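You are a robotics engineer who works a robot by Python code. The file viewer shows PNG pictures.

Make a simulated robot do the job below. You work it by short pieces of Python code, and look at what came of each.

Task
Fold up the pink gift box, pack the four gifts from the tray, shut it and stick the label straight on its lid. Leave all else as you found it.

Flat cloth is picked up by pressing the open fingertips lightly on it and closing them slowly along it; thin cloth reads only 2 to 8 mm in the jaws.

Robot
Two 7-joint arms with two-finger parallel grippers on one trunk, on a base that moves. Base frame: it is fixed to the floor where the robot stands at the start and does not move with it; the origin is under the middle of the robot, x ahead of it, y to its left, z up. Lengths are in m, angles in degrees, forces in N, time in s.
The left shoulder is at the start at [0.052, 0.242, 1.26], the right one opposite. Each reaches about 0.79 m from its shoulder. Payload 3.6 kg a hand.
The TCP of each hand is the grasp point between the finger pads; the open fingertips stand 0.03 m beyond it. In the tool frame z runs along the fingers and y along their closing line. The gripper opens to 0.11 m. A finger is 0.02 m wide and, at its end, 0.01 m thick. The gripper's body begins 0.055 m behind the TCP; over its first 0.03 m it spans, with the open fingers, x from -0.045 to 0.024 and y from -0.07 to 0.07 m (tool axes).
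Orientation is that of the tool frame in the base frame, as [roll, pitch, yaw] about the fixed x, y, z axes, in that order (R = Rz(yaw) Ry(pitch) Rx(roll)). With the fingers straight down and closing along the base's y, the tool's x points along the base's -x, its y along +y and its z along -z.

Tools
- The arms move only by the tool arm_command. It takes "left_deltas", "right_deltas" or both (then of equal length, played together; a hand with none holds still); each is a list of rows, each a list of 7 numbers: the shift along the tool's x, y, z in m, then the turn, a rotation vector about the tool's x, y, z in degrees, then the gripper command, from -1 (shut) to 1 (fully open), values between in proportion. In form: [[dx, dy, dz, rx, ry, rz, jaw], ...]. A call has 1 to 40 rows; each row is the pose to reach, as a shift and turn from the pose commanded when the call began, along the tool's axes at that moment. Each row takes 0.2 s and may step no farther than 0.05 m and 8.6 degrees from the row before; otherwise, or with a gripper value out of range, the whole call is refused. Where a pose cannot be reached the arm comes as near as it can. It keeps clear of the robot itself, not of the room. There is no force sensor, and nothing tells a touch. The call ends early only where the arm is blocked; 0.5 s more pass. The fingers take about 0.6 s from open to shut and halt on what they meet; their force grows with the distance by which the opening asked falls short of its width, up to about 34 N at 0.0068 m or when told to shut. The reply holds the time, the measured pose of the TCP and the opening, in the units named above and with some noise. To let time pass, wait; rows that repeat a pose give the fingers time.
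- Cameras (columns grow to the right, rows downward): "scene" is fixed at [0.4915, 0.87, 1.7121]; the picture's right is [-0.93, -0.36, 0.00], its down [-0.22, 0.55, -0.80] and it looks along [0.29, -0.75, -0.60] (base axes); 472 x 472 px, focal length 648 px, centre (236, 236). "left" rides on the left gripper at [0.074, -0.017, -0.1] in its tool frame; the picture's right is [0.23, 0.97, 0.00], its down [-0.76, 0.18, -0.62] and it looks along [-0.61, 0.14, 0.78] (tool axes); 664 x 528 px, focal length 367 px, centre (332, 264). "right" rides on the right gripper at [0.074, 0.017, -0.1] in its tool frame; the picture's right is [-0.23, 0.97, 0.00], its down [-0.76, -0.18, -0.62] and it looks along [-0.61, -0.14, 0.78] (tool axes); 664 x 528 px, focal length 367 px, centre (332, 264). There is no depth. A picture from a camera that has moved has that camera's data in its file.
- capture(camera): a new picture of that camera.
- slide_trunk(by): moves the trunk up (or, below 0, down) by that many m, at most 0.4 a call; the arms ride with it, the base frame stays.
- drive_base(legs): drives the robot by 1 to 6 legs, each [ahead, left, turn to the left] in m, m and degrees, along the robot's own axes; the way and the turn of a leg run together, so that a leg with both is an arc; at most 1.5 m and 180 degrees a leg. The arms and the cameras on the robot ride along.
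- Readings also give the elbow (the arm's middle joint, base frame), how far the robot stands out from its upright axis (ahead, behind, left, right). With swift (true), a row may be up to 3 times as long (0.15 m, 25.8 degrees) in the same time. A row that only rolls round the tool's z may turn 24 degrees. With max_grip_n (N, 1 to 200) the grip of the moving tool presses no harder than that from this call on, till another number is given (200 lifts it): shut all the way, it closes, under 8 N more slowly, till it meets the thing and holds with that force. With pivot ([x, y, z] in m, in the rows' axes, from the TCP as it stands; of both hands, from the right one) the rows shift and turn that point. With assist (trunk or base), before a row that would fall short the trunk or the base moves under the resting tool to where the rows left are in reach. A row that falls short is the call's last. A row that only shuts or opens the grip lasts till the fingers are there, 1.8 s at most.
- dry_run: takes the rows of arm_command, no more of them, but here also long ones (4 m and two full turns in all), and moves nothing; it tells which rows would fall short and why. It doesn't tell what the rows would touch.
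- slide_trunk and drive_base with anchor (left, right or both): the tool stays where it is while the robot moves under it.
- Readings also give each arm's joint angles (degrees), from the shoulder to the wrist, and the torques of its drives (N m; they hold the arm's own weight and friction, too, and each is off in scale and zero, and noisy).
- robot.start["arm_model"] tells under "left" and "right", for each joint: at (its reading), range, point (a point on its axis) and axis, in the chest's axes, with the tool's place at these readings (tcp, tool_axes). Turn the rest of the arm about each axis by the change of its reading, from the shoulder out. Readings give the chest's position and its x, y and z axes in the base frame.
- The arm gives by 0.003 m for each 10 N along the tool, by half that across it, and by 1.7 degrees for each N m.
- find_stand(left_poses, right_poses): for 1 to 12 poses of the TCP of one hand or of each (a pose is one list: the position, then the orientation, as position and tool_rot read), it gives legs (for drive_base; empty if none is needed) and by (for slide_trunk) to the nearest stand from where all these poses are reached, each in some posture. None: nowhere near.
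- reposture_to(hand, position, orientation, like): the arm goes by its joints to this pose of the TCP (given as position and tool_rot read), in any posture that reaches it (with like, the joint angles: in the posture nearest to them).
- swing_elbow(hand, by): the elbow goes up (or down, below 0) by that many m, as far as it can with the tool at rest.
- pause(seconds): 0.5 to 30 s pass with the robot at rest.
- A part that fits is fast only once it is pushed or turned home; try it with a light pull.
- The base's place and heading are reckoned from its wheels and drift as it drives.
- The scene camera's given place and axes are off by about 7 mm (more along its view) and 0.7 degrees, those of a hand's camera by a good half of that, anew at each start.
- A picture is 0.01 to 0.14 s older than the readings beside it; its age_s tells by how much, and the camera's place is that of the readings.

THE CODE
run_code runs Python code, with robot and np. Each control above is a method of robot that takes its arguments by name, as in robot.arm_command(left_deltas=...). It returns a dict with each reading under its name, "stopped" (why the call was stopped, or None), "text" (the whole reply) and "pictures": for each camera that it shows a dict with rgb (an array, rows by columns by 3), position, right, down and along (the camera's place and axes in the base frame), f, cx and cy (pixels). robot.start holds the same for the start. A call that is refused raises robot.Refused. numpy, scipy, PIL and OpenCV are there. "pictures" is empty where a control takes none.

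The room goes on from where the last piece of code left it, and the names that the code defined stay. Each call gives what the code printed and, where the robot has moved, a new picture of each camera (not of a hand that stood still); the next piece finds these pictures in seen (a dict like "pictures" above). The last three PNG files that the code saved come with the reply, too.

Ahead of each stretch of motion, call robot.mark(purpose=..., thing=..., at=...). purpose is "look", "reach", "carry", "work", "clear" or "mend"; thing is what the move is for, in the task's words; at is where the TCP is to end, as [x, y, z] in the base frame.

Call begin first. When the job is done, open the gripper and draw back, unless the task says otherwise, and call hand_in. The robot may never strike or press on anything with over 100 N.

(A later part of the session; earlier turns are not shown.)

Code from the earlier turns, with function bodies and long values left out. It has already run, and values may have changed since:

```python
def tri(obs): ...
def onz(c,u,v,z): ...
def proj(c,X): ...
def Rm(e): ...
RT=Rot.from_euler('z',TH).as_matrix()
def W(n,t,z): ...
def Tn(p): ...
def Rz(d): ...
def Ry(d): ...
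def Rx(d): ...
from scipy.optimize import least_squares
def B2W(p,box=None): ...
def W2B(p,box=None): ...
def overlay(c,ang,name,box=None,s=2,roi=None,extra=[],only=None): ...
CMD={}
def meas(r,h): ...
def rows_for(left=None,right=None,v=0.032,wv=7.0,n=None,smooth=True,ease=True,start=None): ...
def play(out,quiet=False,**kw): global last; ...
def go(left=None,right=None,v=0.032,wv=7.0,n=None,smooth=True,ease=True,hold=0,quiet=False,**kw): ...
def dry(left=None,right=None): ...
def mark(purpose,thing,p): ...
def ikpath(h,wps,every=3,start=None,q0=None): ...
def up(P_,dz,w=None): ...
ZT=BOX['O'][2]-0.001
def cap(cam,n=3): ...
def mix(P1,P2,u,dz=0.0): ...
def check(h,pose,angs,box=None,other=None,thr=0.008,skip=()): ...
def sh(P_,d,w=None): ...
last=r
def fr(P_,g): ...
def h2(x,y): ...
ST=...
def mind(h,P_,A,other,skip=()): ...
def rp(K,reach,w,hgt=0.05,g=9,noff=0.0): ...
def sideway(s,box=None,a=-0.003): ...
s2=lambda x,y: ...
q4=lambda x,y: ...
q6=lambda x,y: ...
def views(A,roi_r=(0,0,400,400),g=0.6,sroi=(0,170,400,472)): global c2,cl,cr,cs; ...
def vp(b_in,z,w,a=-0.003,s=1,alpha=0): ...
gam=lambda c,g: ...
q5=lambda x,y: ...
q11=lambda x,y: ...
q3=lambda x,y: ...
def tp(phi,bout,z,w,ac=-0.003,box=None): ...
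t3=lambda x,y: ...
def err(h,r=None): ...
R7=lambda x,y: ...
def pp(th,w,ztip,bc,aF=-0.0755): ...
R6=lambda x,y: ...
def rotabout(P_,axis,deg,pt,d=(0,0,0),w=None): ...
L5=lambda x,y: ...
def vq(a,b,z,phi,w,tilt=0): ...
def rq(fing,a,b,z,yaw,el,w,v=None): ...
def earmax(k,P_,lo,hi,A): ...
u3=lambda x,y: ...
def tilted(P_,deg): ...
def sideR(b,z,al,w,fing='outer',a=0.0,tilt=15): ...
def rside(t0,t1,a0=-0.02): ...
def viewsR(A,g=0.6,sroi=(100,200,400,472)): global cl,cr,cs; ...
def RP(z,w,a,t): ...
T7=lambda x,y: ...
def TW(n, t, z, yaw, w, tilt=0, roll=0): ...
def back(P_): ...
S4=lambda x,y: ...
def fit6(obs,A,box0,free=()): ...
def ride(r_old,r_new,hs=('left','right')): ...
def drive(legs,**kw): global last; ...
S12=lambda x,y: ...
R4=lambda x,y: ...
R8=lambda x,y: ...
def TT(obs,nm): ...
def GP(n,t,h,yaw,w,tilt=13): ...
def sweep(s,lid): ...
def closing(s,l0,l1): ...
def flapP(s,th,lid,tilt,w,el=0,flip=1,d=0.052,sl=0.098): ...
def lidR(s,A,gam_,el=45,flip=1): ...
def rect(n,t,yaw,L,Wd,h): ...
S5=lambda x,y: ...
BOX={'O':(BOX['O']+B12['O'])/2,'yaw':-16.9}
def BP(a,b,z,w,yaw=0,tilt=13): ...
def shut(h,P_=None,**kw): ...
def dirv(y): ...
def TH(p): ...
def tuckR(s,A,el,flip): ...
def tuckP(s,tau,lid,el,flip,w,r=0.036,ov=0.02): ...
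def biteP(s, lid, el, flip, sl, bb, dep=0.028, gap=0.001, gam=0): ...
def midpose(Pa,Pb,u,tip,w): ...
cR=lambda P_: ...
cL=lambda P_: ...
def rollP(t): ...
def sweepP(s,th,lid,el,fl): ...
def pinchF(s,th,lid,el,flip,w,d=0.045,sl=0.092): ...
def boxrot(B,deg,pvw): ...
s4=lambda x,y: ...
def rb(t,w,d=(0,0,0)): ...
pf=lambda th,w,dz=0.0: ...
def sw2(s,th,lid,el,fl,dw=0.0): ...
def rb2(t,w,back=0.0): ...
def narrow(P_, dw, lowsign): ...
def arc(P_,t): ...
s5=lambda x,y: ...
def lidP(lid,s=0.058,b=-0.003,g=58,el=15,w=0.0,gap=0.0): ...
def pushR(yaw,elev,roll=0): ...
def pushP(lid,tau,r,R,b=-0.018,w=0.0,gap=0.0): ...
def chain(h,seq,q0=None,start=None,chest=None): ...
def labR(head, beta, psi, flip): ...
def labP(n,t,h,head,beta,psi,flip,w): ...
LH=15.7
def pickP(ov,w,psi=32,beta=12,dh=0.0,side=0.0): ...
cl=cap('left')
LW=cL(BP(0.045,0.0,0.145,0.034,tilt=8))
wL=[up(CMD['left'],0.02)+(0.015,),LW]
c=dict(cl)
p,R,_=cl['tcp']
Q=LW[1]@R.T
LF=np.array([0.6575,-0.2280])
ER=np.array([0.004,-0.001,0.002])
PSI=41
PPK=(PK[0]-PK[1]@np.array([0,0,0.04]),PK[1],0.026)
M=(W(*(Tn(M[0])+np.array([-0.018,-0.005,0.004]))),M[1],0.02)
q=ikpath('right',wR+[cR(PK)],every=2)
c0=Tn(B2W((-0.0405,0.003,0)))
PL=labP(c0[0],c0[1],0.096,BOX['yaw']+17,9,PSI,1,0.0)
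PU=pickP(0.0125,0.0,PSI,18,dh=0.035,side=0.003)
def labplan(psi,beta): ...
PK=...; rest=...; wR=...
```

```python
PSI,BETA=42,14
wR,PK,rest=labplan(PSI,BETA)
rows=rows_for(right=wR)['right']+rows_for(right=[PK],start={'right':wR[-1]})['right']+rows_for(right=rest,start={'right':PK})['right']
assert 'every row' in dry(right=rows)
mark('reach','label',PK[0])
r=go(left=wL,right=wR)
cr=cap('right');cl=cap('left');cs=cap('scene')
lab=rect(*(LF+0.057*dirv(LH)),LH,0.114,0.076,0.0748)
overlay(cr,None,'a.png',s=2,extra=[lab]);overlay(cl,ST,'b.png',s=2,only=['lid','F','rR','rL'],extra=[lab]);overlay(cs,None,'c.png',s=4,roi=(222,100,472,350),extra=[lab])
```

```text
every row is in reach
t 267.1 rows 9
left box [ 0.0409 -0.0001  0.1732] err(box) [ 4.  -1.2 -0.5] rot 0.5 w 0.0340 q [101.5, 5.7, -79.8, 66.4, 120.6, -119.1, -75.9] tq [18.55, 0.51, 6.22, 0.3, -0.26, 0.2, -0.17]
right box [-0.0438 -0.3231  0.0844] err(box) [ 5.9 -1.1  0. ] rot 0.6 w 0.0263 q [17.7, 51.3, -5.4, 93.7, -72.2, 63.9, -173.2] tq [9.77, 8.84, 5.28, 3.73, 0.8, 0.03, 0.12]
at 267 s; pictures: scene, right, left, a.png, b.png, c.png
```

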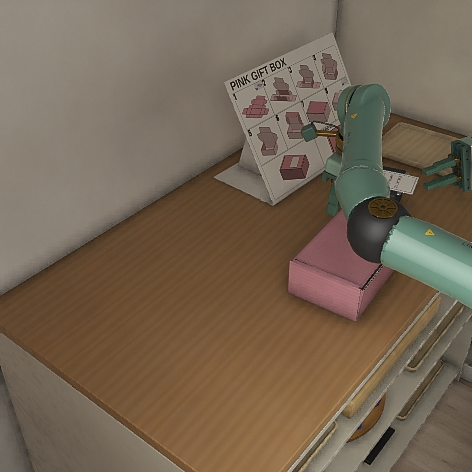

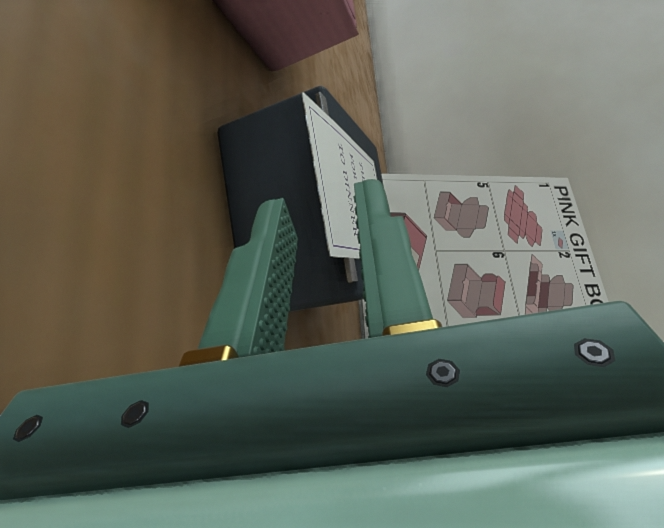

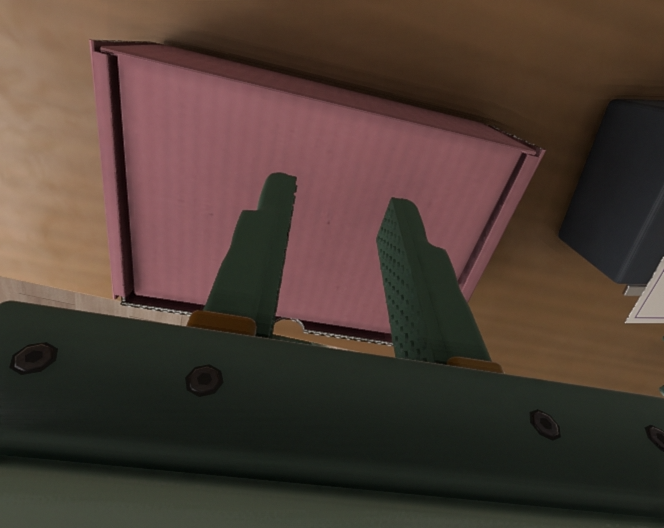

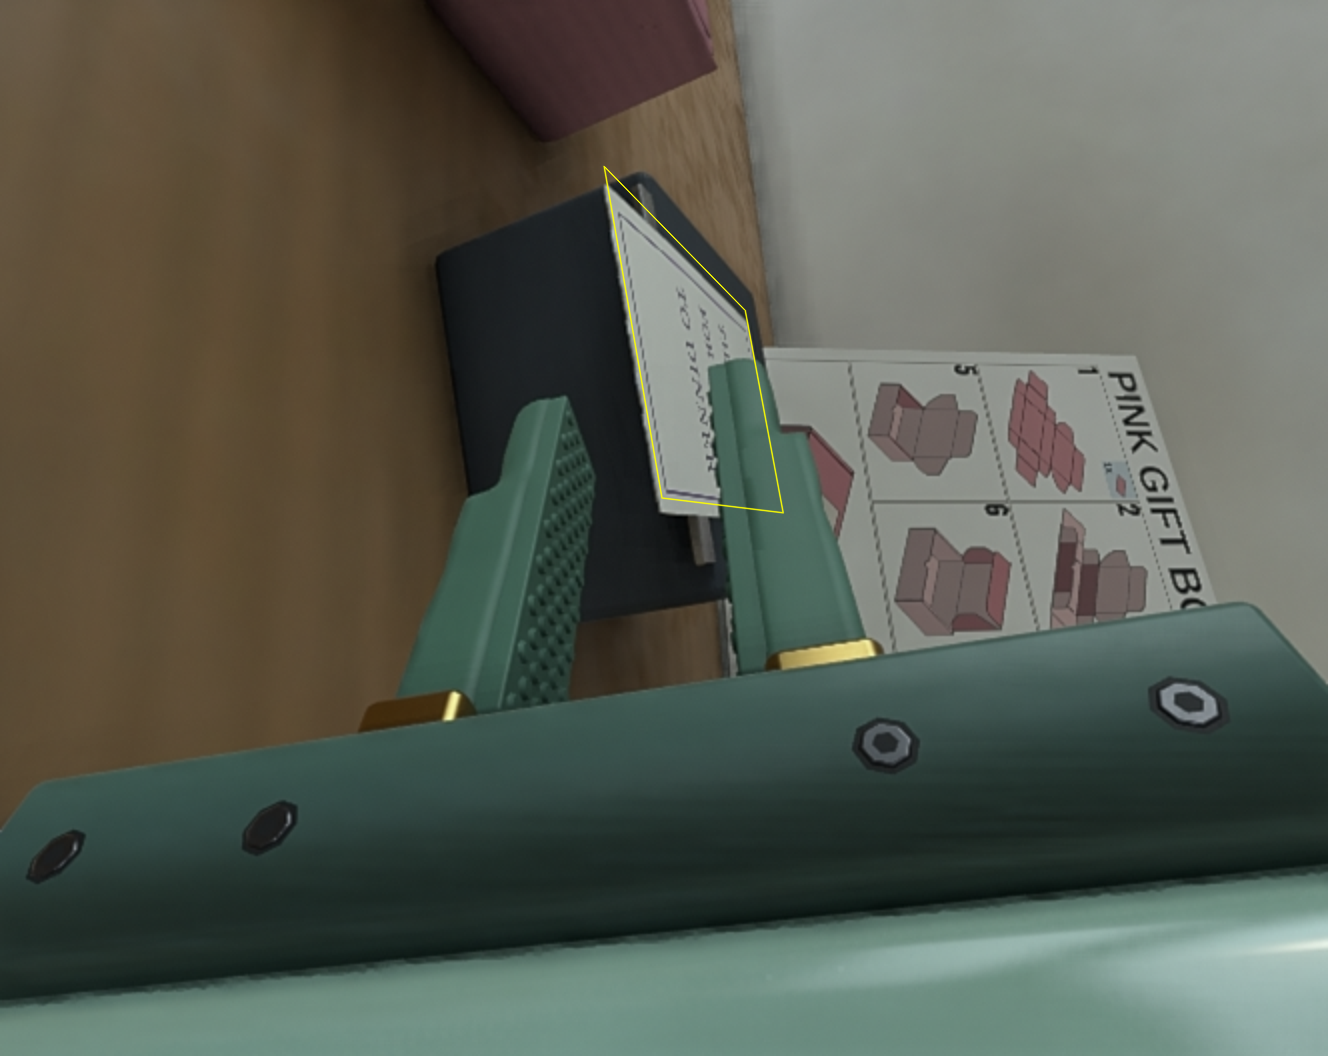

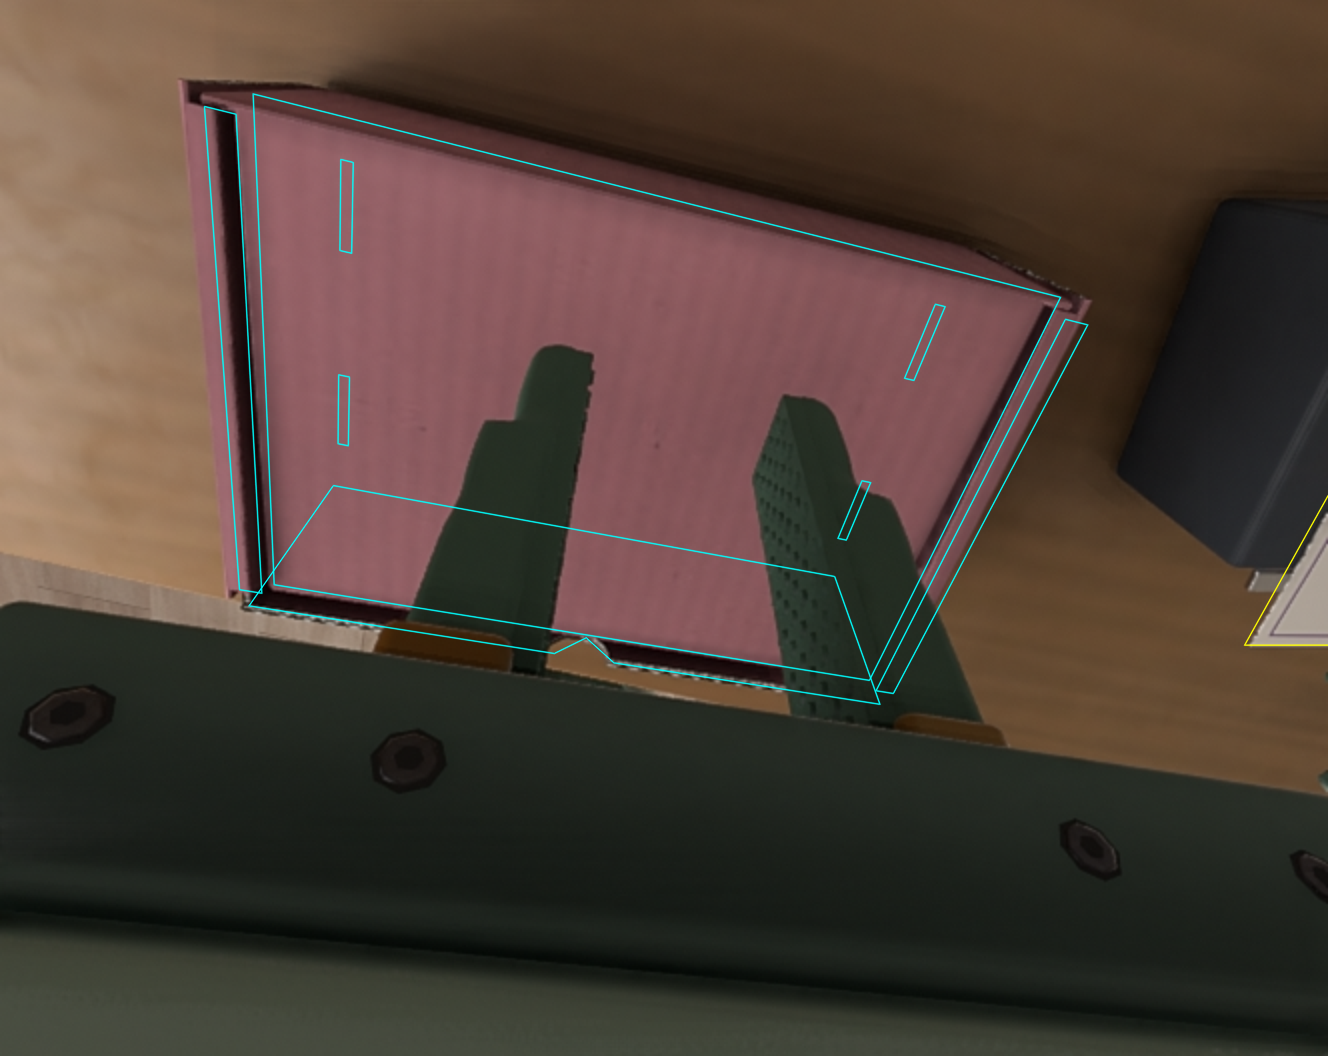

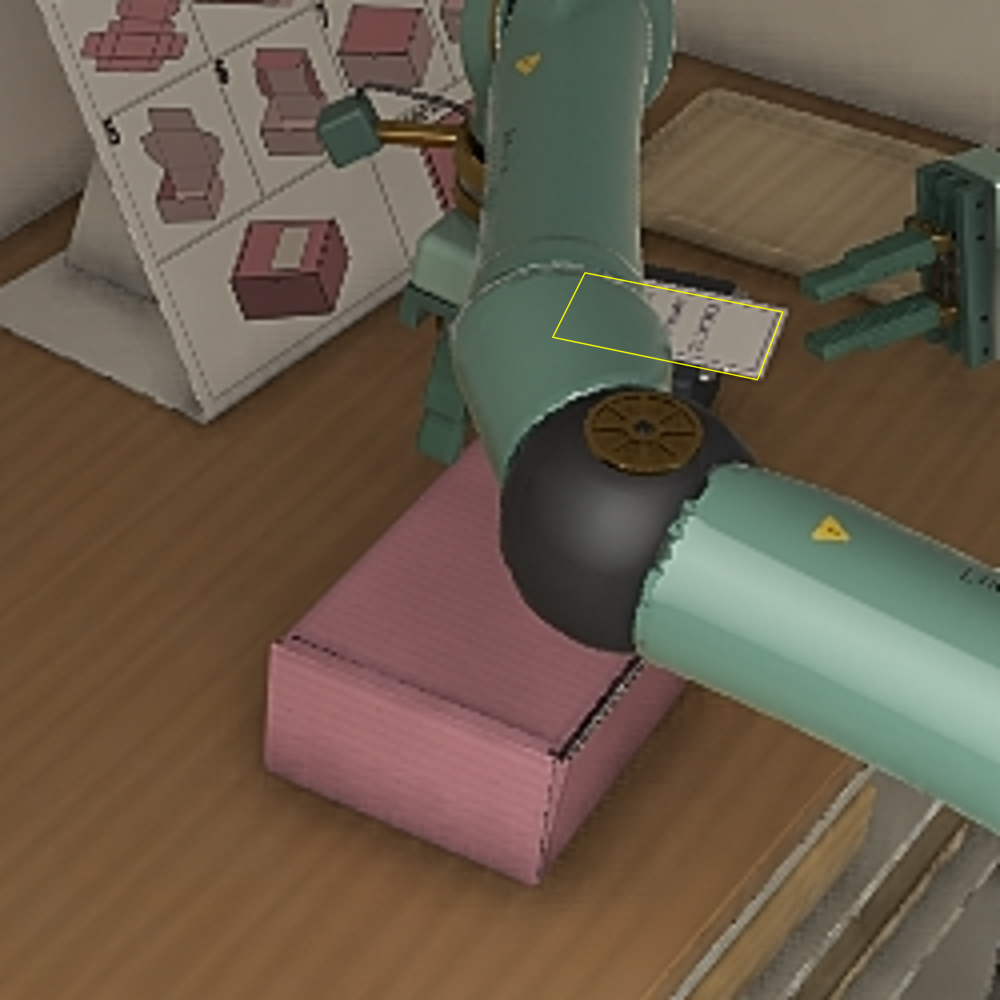

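```python
x,e=tri([(cr,*h2(606,186)),(cl,*h2(1251,641))]);print(TH(x),e)
x2,e=tri([(cr,*h2(606,186)),(cs,*s5(762,376))]);print(TH(x2),e)
x3,e=tri([(cr,*h2(661,513)),(cs,*s5(787,309))]);print(TH(x3),e)
for h_ in (0.0748,0.076): print(TH(onz(cr,*h2(606,186),ZT+h_)),TH(onz(cr,*h2(661,513),ZT+h_)))
print('lip',TH(onz(cr,*h2(697,563),ZT+0.073)),TH(onz(cr,*h2(638,186),ZT+0.073)))
print('elbow',TH(np.array(last['right_elbow'])))
pm,Rm_,_=meas(last,'right');print('tip',TH(pm+Rm_@np.array([0,0,0.03])))
```

```text
[ 0.6493 -0.1942  0.0737] [0.0005, 0.0005]
[ 0.6473 -0.1967  0.0747] [0.0002, 0.0002]
[ 0.6671 -0.2684  0.0749] [0.0003, 0.0003]
[ 0.6477 -0.1966  0.0748] [ 0.6667 -0.2684  0.0748]
[ 0.6453 -0.1992  0.076 ] [ 0.6639 -0.2695  0.076 ]
lip [ 0.6907 -0.2733  0.073 ] [ 0.6696 -0.1769  0.073 ]
elbow [ 0.248  -0.4504  0.1059]
tip [ 0.6499 -0.2551  0.0802]
at 267 s; pictures: none, as the robot has not moved
```

```python
LF=np.array([0.6578,-0.232]);LH=15.2
ER=np.array([0.0055,-0.001,0.001])
PK=pickP(0.013,0.02,PSI,BETA,side=0.003,dh=0.0)
dry(right=[cR(PK)])
r=go(right=[cR(PK)],v=0.016)
pm,Rm_,_=meas(last,'right');print('tip',TH(pm+Rm_@np.array([0,0,0.03])))
cr=cap('right');cs=cap('scene')
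overlay(cr,None,'a.png',s=2);overlay(cs,None,'c.png',s=8,roi=(350,130,472,230))
```

```text
every row is in reach
t 268.2 rows 4
left box [0.0402 0.0005 0.1738] err(box) [ 3.3 -0.5  0.1] rot 0.5 w 0.0340 q [101.5, 5.8, -79.7, 66.5, 120.6, -119.1, -75.9] tq [19.08, 0.0, 6.08, 0.16, -0.16, 0.13, -0.2]
right box [-0.0214 -0.2943  0.079 ] err(box) [ 6.7 -0.5  0.8] rot 0.7 w 0.0201 q [22.6, 47.9, -10.6, 93.3, -75.7, 60.2, -169.3] tq [10.03, 7.57, 5.23, 4.0, 0.64, -0.08, 0.1]
tip [ 0.6705 -0.2248  0.0748]
at 268 s; pictures: scene, right, a.png, c.png
```

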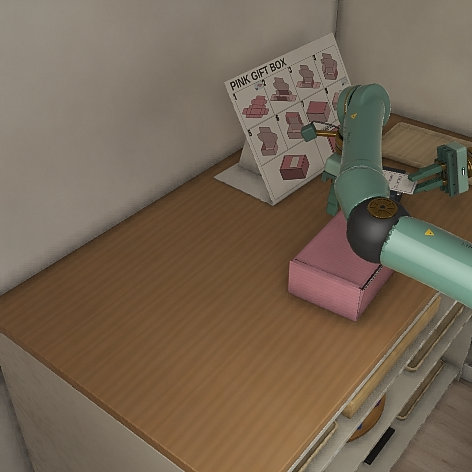

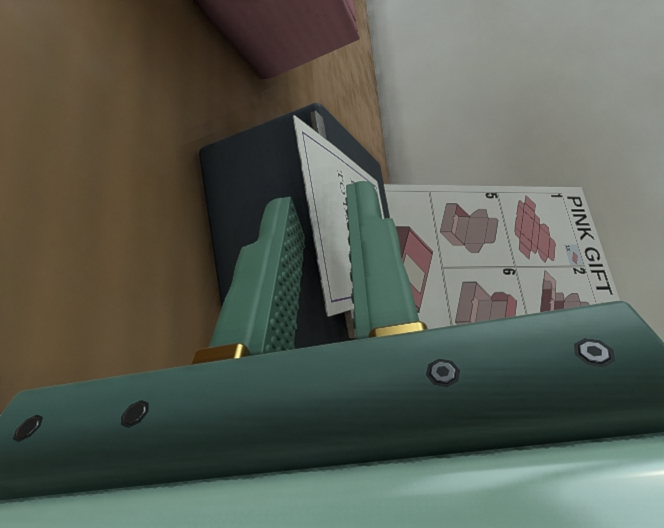

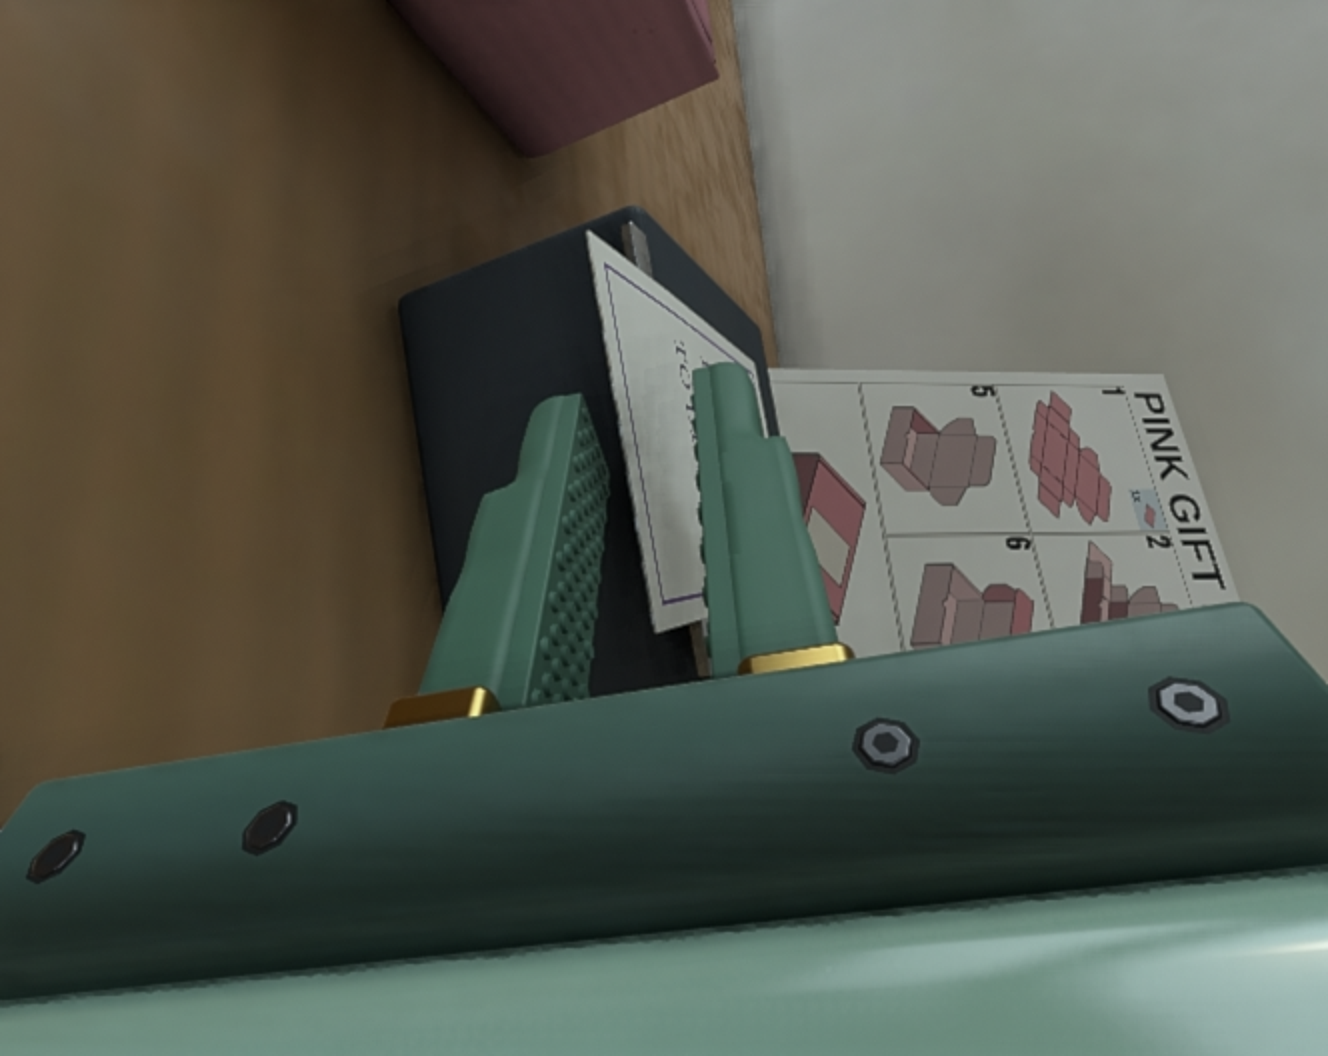

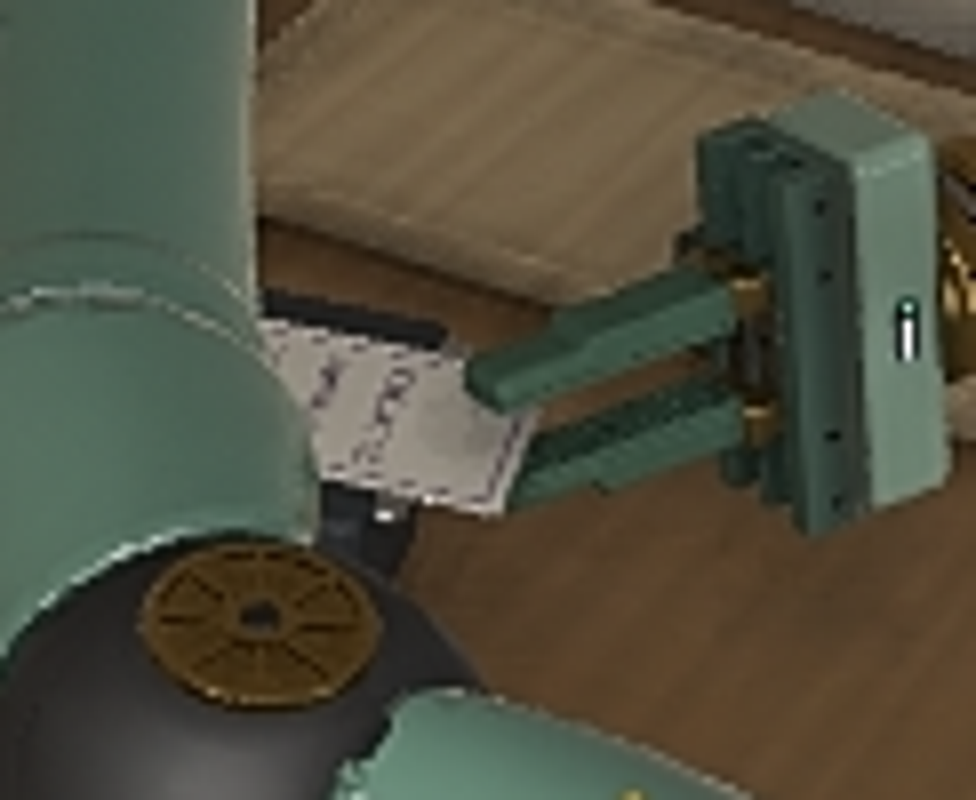

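```python
mark('work','label',up(CMD['right'],0.03)[0])
r=shut('right',max_grip_n=20);print(r['right_opening'],r['right_joint torques'])
P0=CMD['right'];dL_=RT@np.r_[dirv(LH),0]
def peel(dz,back): return (P0[0]+np.array([0,0,dz])+dL_*back,P0[1],0.0)
r=play({'right':[peel(0.005,0.0),peel(0.014,0.001),peel(0.024,0.0028),peel(0.030,0.0042)]})
cr=cap('right');cs=cap('scene');cl=cap('left')
overlay(cr,None,'a.png',s=2);overlay(cl,None,'b.png',s=6,roi=(524,200,664,360));overlay(cs,None,'c.png',s=8,roi=(350,130,472,230))
```

```text
0.0004 [4.26, 7.55, 1.92, 0.79, -0.8, 0.22, 0.41]
t 270.4 rows 4
left box [ 0.0404 -0.0007  0.1737] err(box) [ 3.5 -1.7  0. ] rot 0.5 w 0.0340 q [101.5, 5.8, -79.7, 66.4, 120.6, -119.1, -75.9] tq [18.84, 0.3, 6.2, 0.3, -0.17, 0.11, -0.16]
right box [-0.0183 -0.2939  0.1102] err(box) [ 5.7 -0.9  2. ] rot 0.2 w 0.0003 q [24.9, 50.2, -10.6, 96.3, -76.6, 59.0, -163.1] tq [10.91, 8.64, 5.63, 4.2, 0.69, -0.07, 0.17]
at 270 s; pictures: scene, right, a.png, b.png, c.png
```

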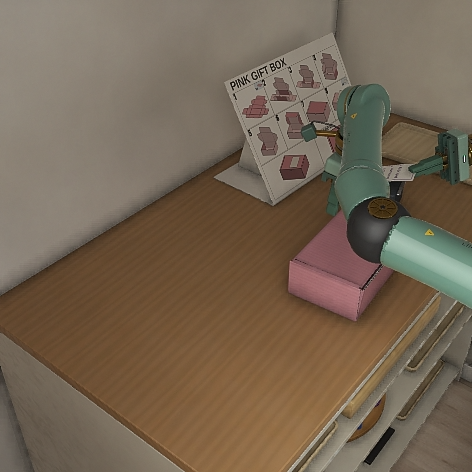

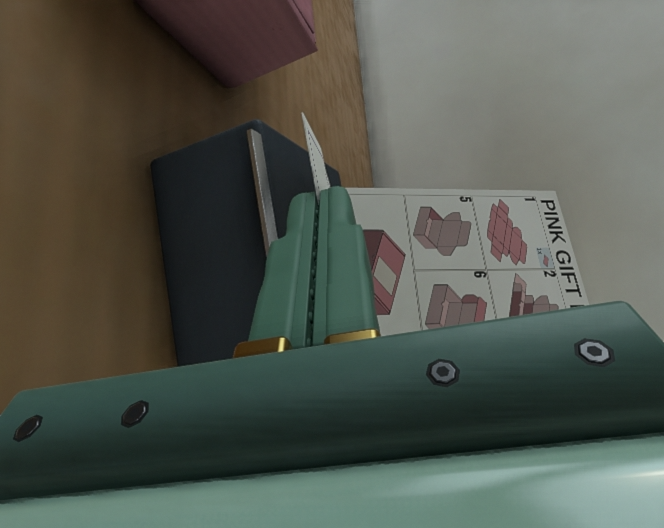

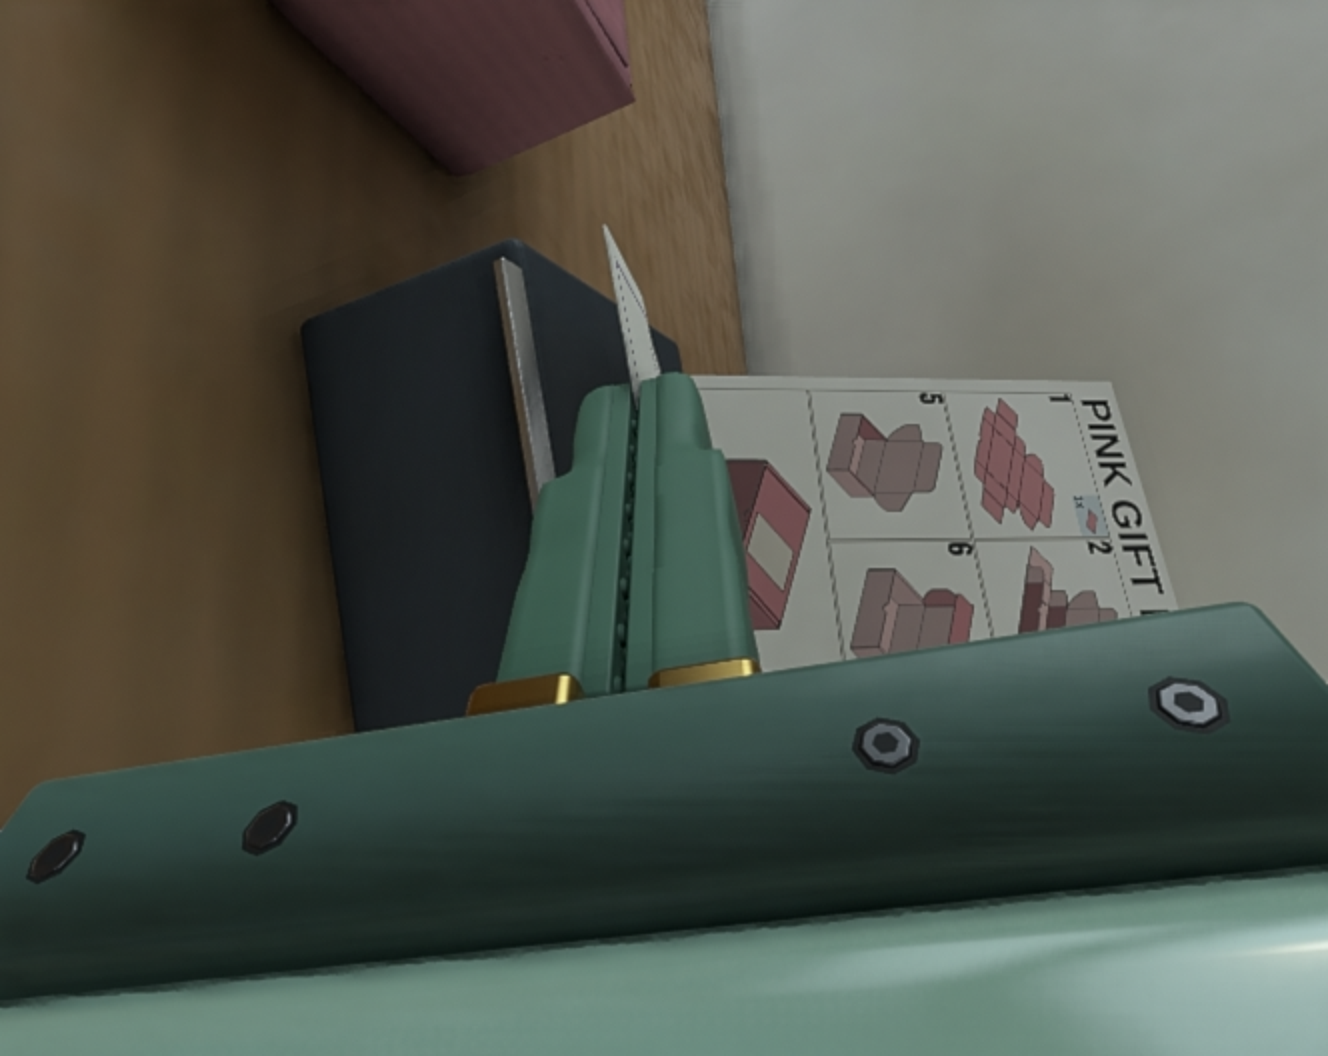

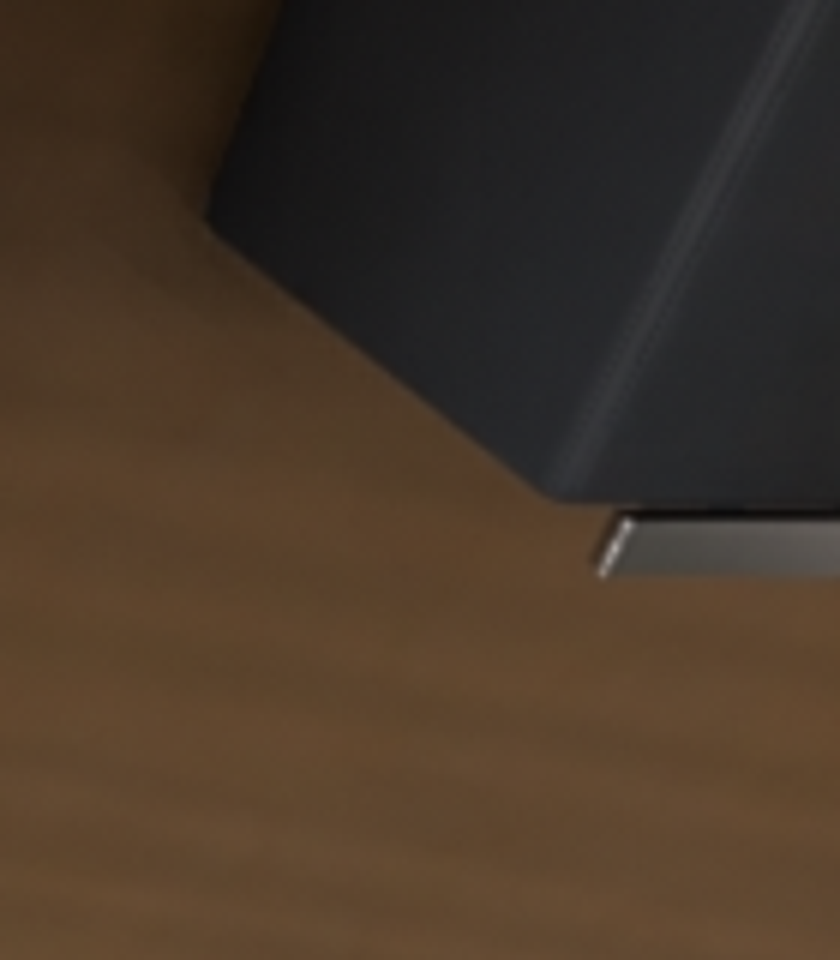

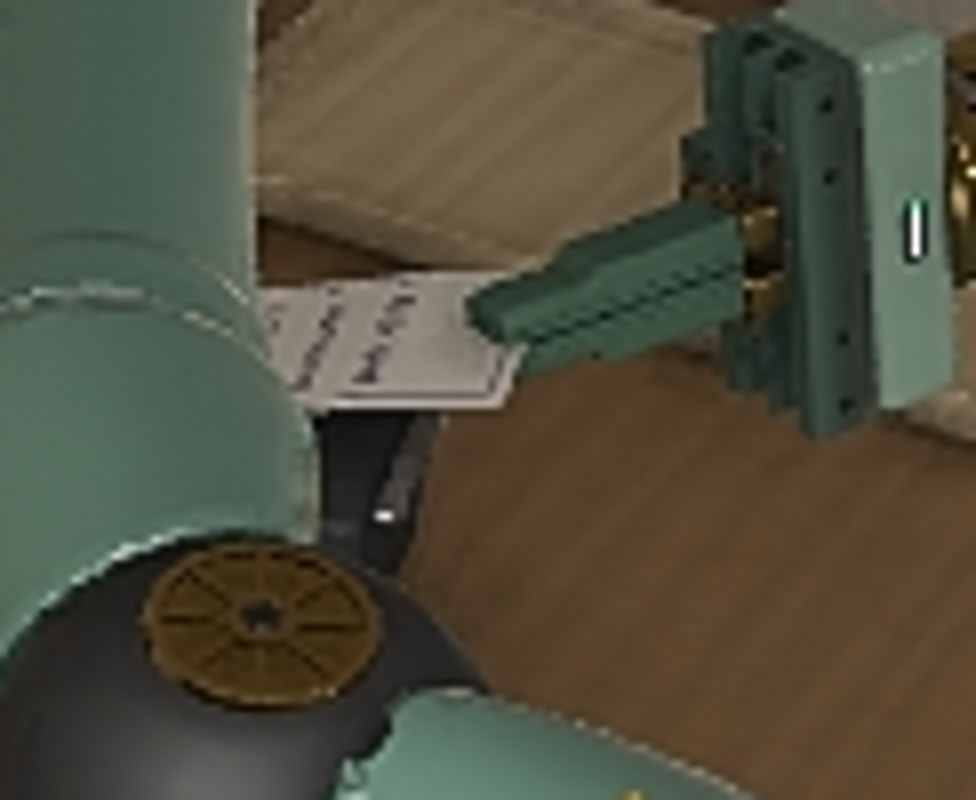

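```python
def placeP(a,b,z,beta,dyaw=0.0,w=0.0):
    c0=Tn(B2W((a,b,0)));return labP(c0[0],c0[1],z+BOX['O'][2]-ZT,BOX['yaw']+17+dyaw,beta,PSI,1,w)
PH=placeP(-0.038,0.005,0.108,10.5)
P1=up(CMD['right'],0.016);P2=mix(P1,cR(PH),0.3,0.006);P3=mix(P1,cR(PH),0.85,0.012)
wR=[P1,P2,P3,cR(PH)+(0.02,)]
oR=rows_for(right=wR)['right']
for a in oR: print(TH(a[0]+a[1]@np.array([0,0,0.03])),check('right',sh(a,ER),ST,thr=0.02,other=CMD['left']))
PLc=cR(placeP(-0.038,0.005,0.096,10));dry(right=oR+[PLc,(PLc[0]-PLc[1]@np.array([0,0,0.03]),PLc[1],0.02),(PLc[0]-PLc[1]@np.array([0,0,0.06]),PLc[1],0.02)])
```

```text
[ 0.6681 -0.224   0.1198] 
[ 0.6649 -0.2073  0.1213] 
[ 0.6575 -0.1717  0.122 ] 
[ 0.6505 -0.138   0.1223] 
[ 0.6443 -0.1079  0.1223] 
[ 0.6379 -0.0767  0.1223] 
[ 0.6316 -0.0463  0.1223] 
[ 0.6258 -0.0184  0.1221] 
[0.621  0.0053 0.1218] body/F 11, body/eFR 11, body/oR 12, body/rR 17, body/iR 19
[0.617  0.0247 0.1188] body/F 13, motor/F 20, motor/oR 18
[0.6136 0.041  0.1118] body/F 14, motor/F 13, motor/lid 20, motor/tuck 20, motor/eFR 18, motor/oR 19, motor/rR 18, motor/iR 18
[0.6122 0.048  0.108 ] body/F 15, motor/F 11, tip-/lid 19, fin-/lid 17, motor/lid 19, fin-/tuck 19, motor/tuck 19
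every row is in reach
at 270 s; pictures: scene
```

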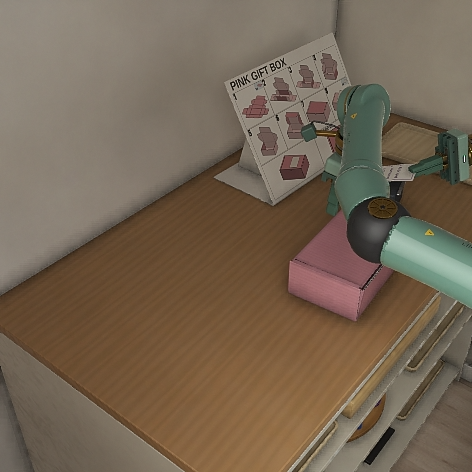

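```python
wR=[P1,sh(P2,(-0.008,0,0)),sh(P3,(-0.012,0,0)),cR(PH)+(0.02,)]
oR=rows_for(right=wR)['right']
assert 'every row' in dry(right=oR+[PLc,(PLc[0]-PLc[1]@np.array([0,0,0.03]),PLc[1],0.02),(PLc[0]-PLc[1]@np.array([0,0,0.06]),PLc[1],0.02)])
mark('carry','label',PLc[0])
r=play({'right':oR})
cr=cap('right');cs=cap('scene');cl=cap('left',5)
overlay(cr,None,'a.png',s=2);overlay(cl,None,'b.png',s=3,roi=(80,20,560,360));overlay(cs,None,'c.png',s=4,roi=(222,100,472,350))
```

```text
every row is in reach
t 273.2 rows 12
left box [ 0.0402 -0.0005  0.1738] err(box) [ 3.4 -1.5  0.1] rot 0.5 w 0.0340 q [101.6, 5.8, -79.7, 66.4, 120.6, -119.1, -75.9] tq [18.47, 0.36, 6.16, 0.08, -0.25, 0.21, -0.19]
right box [-0.0613 -0.0145  0.1136] err(box) [ 4.1 -0.5  2.5] rot 0.5 w 0.0003 q [18.8, 13.1, -29.5, 124.8, -163.5, 50.3, -104.8] tq [8.83, -2.11, 1.6, 5.99, 0.07, -0.64, 0.18]
at 273 s; pictures: scene, right, a.png, b.png, c.png
```

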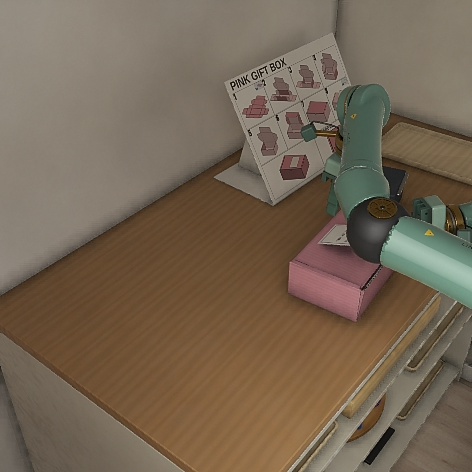

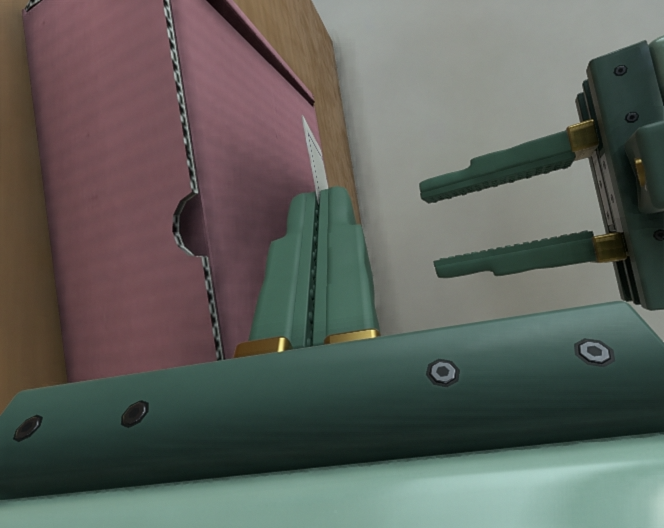

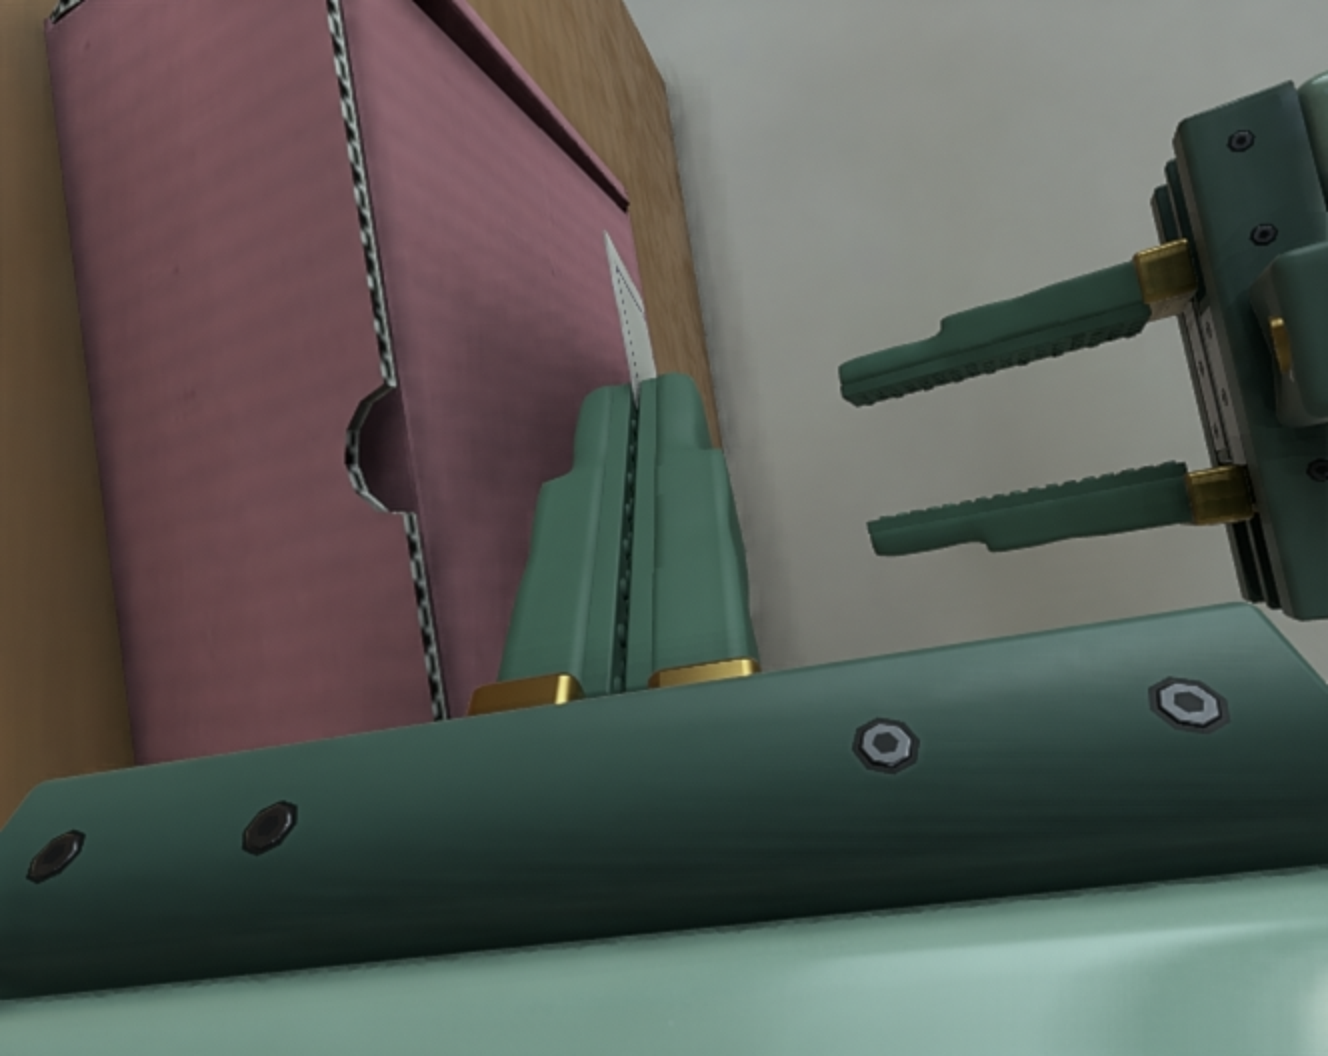

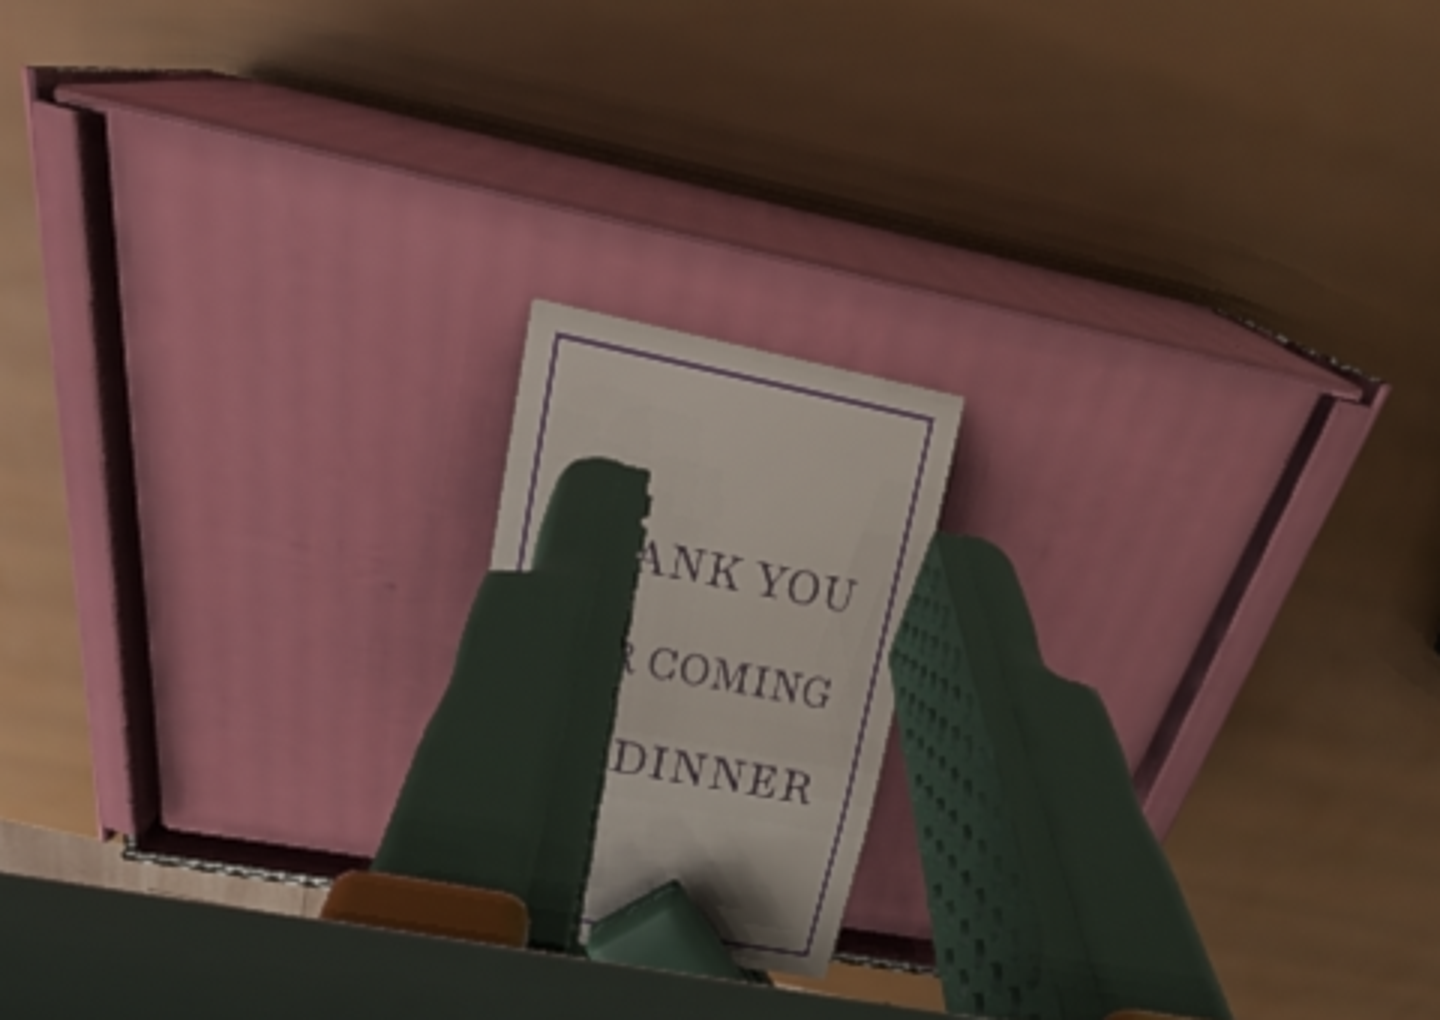

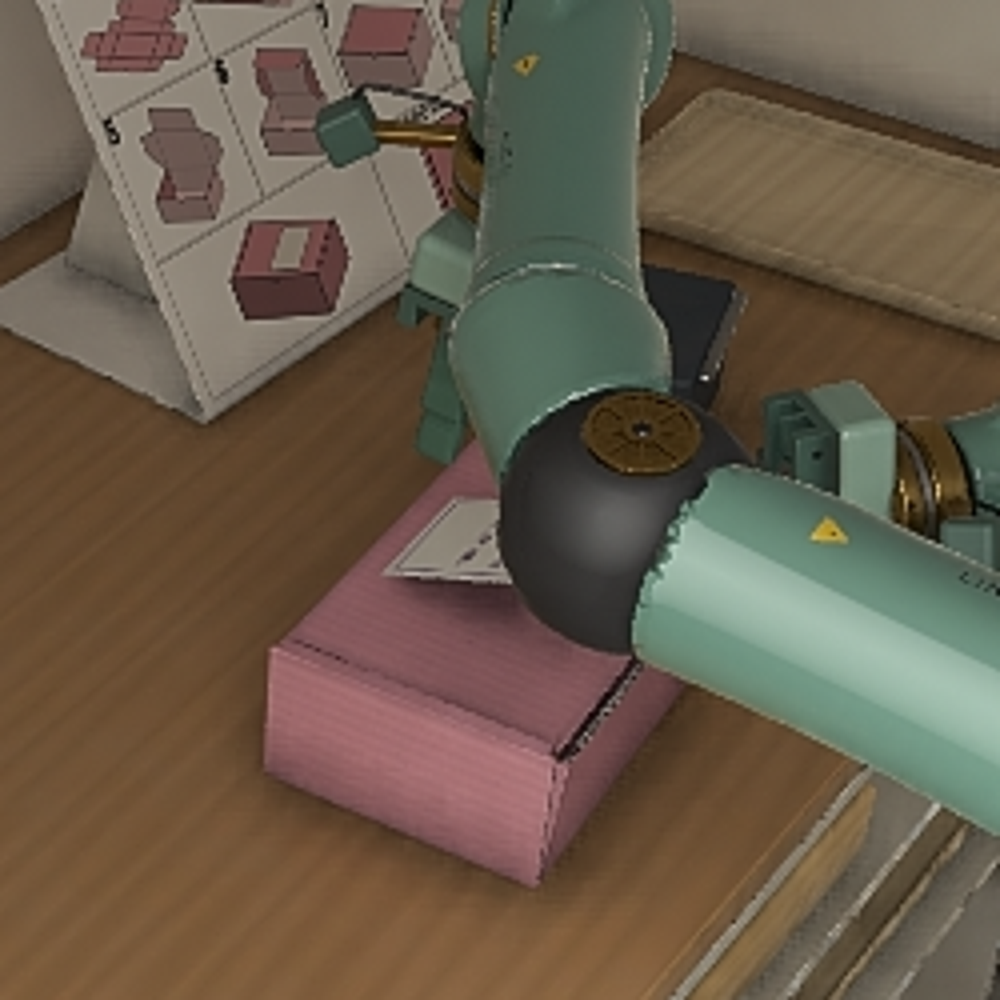

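```python
l3=lambda x,y:(80+x/3,20+y/3)
zl=BOX['O'][2]+0.0785
LIDP={k:W2B(onz(cl,*l3(*uv),zl)) for k,uv in dict(bl=(106,110),br=(1328,395),fl=(163,828),f1=(845,930),f2=(935,940),r1=(1135,780)).items()}
for k,v in LIDP.items(): print(k,v.round(4))
def labpts(x,L=0.114,Wd=0.0755):
    R=Rz(x[3])@Ry(x[4])@Rx(x[5]);return {k:np.array(x[:3])+R@np.array([a*L/2,b*Wd/2,0]) for k,(a,b) in dict(bl=(1,1),br=(1,-1),fl=(-1,1),fr=(-1,-1)).items()}
lobs=[(cl,'bl',l3(534,299),1),(cl,'br',l3(964,398),1),(cl,'fr',l3(825,975),1),(cs,'bl',s5(384,574),0.5),(cs,'br',s5(455,498),0.5),(cr,'fl',h2(606,231),0.5)]
f=lambda x:np.ravel([(proj(c,B2W(labpts(x)[k]))-np.array(uv))*w for c,k,uv,w in lobs])
s=least_squares(f,[0.003,0,0.1,0,10,0],x_scale='jac');print(s.x.round(4),f(s.x).round(1))
for k,v in labpts(s.x).items(): print(k,v.round(4))
pm,Rm_,_=meas(last,'right');print('tip',W2B(pm+Rm_@np.array([0,0,0.03])),'elbow',TH(np.array(last['right_elbow'])))
print('lid yaw back',np.degrees(np.arctan2(*(LIDP['br']-LIDP['bl'])[[0,1]]*[1,-1])),'left',np.degrees(np.arctan2(*(LIDP['bl']-LIDP['fl'])[[1,0]])),'right',np.degrees(np.arctan2(*(LIDP['br']-LIDP['r1'])[[1,0]])),'front',np.degrees(np.arctan2(*(LIDP['f2']-LIDP['fl'])[[0,1]]*[1,-1])))
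```

```text
bl [0.0678 0.1078 0.0785]
br [ 0.0708 -0.0993  0.0785]
fl [-0.0696  0.1043  0.0785]
f1 [-0.0676 -0.048   0.0785]
f2 [-0.0663 -0.0698  0.0785]
r1 [-0.0139 -0.0984  0.0785]
[ 0.001   0.002   0.0957  0.6849 15.7567  1.086 ] [ 0.2  0.3  0.1 -0.3 -0.  -0.   0.  -0.2 -0.   0.2 -0.  -0.3]
bl [0.0556 0.0404 0.0809]
br [ 0.0561 -0.0351  0.0795]
fl [-0.0541  0.0391  0.1119]
fr [-0.0536 -0.0364  0.1105]
tip [-0.0396  0.0057  0.1095] elbow [ 0.267  -0.2663 -0.0011]
lid yaw back 0.8216782429681619 left 1.476466053402803 right -0.5900716859605433 front 1.0900498656070785
at 273 s; pictures: none, as the robot has not moved
```

```python
EL=np.array([0.0034,-0.0013,0.001])
RD=sh(CMD['right'],(0.0,0.0008,-0.012))
LPIN=cL(BP(0.0535,0.003,0.0795,0.034,tilt=8))
dry(right=[RD,(RD[0]-RD[1]@np.array([0,0,0.05]),RD[1],0.02)])
print(check('left',sh(LPIN,EL),ST,thr=0.01,other=RD),'|',check('right',sh(RD,err('right')/1000),ST,thr=0.01))
oL=rows_for(left=[up(LPIN,0.022),up(LPIN,0.006)+(0.012,),LPIN+(0.004,)])['left']
oR=rows_for(right=[RD],n=3)['right'];oR+=[RD]*(len(oL)-len(oR))
mark('work','label',LPIN[0])
r=play({'left':oL,'right':oR})
cr=cap('right');cs=cap('scene');cl=cap('left',5)
overlay(cr,None,'a.png',s=2);overlay(cl,None,'b.png',s=2);overlay(cs,None,'c.png',s=4,roi=(222,100,472,350))
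```

```text
every row is in reach
tip+/lid 1, tip-/lid 1 | motor/F 8, tip-/lid 9, fin-/lid 6, fin-/tuck 9
t 274.6 rows 6
left box [0.0505 0.0037 0.1095] err(box) [ 4.5 -0.6  1.3] rot 0.5 w 0.0344 q [94.2, 5.8, -79.9, 64.9, 110.8, -112.8, -81.3] tq [17.47, -1.53, 5.42, 0.61, 0.1, 0.45, -0.11]
right box [-0.0619 -0.0146  0.1017] err(box) [ 3.5 -1.3  2.6] rot 0.3 w 0.0003 q [17.6, 13.1, -29.9, 123.1, -162.4, 46.9, -105.2] tq [8.15, -1.92, 1.65, 6.66, 0.31, -0.7, 0.14]
at 275 s; pictures: scene, right, left, a.png, b.png, c.png
```

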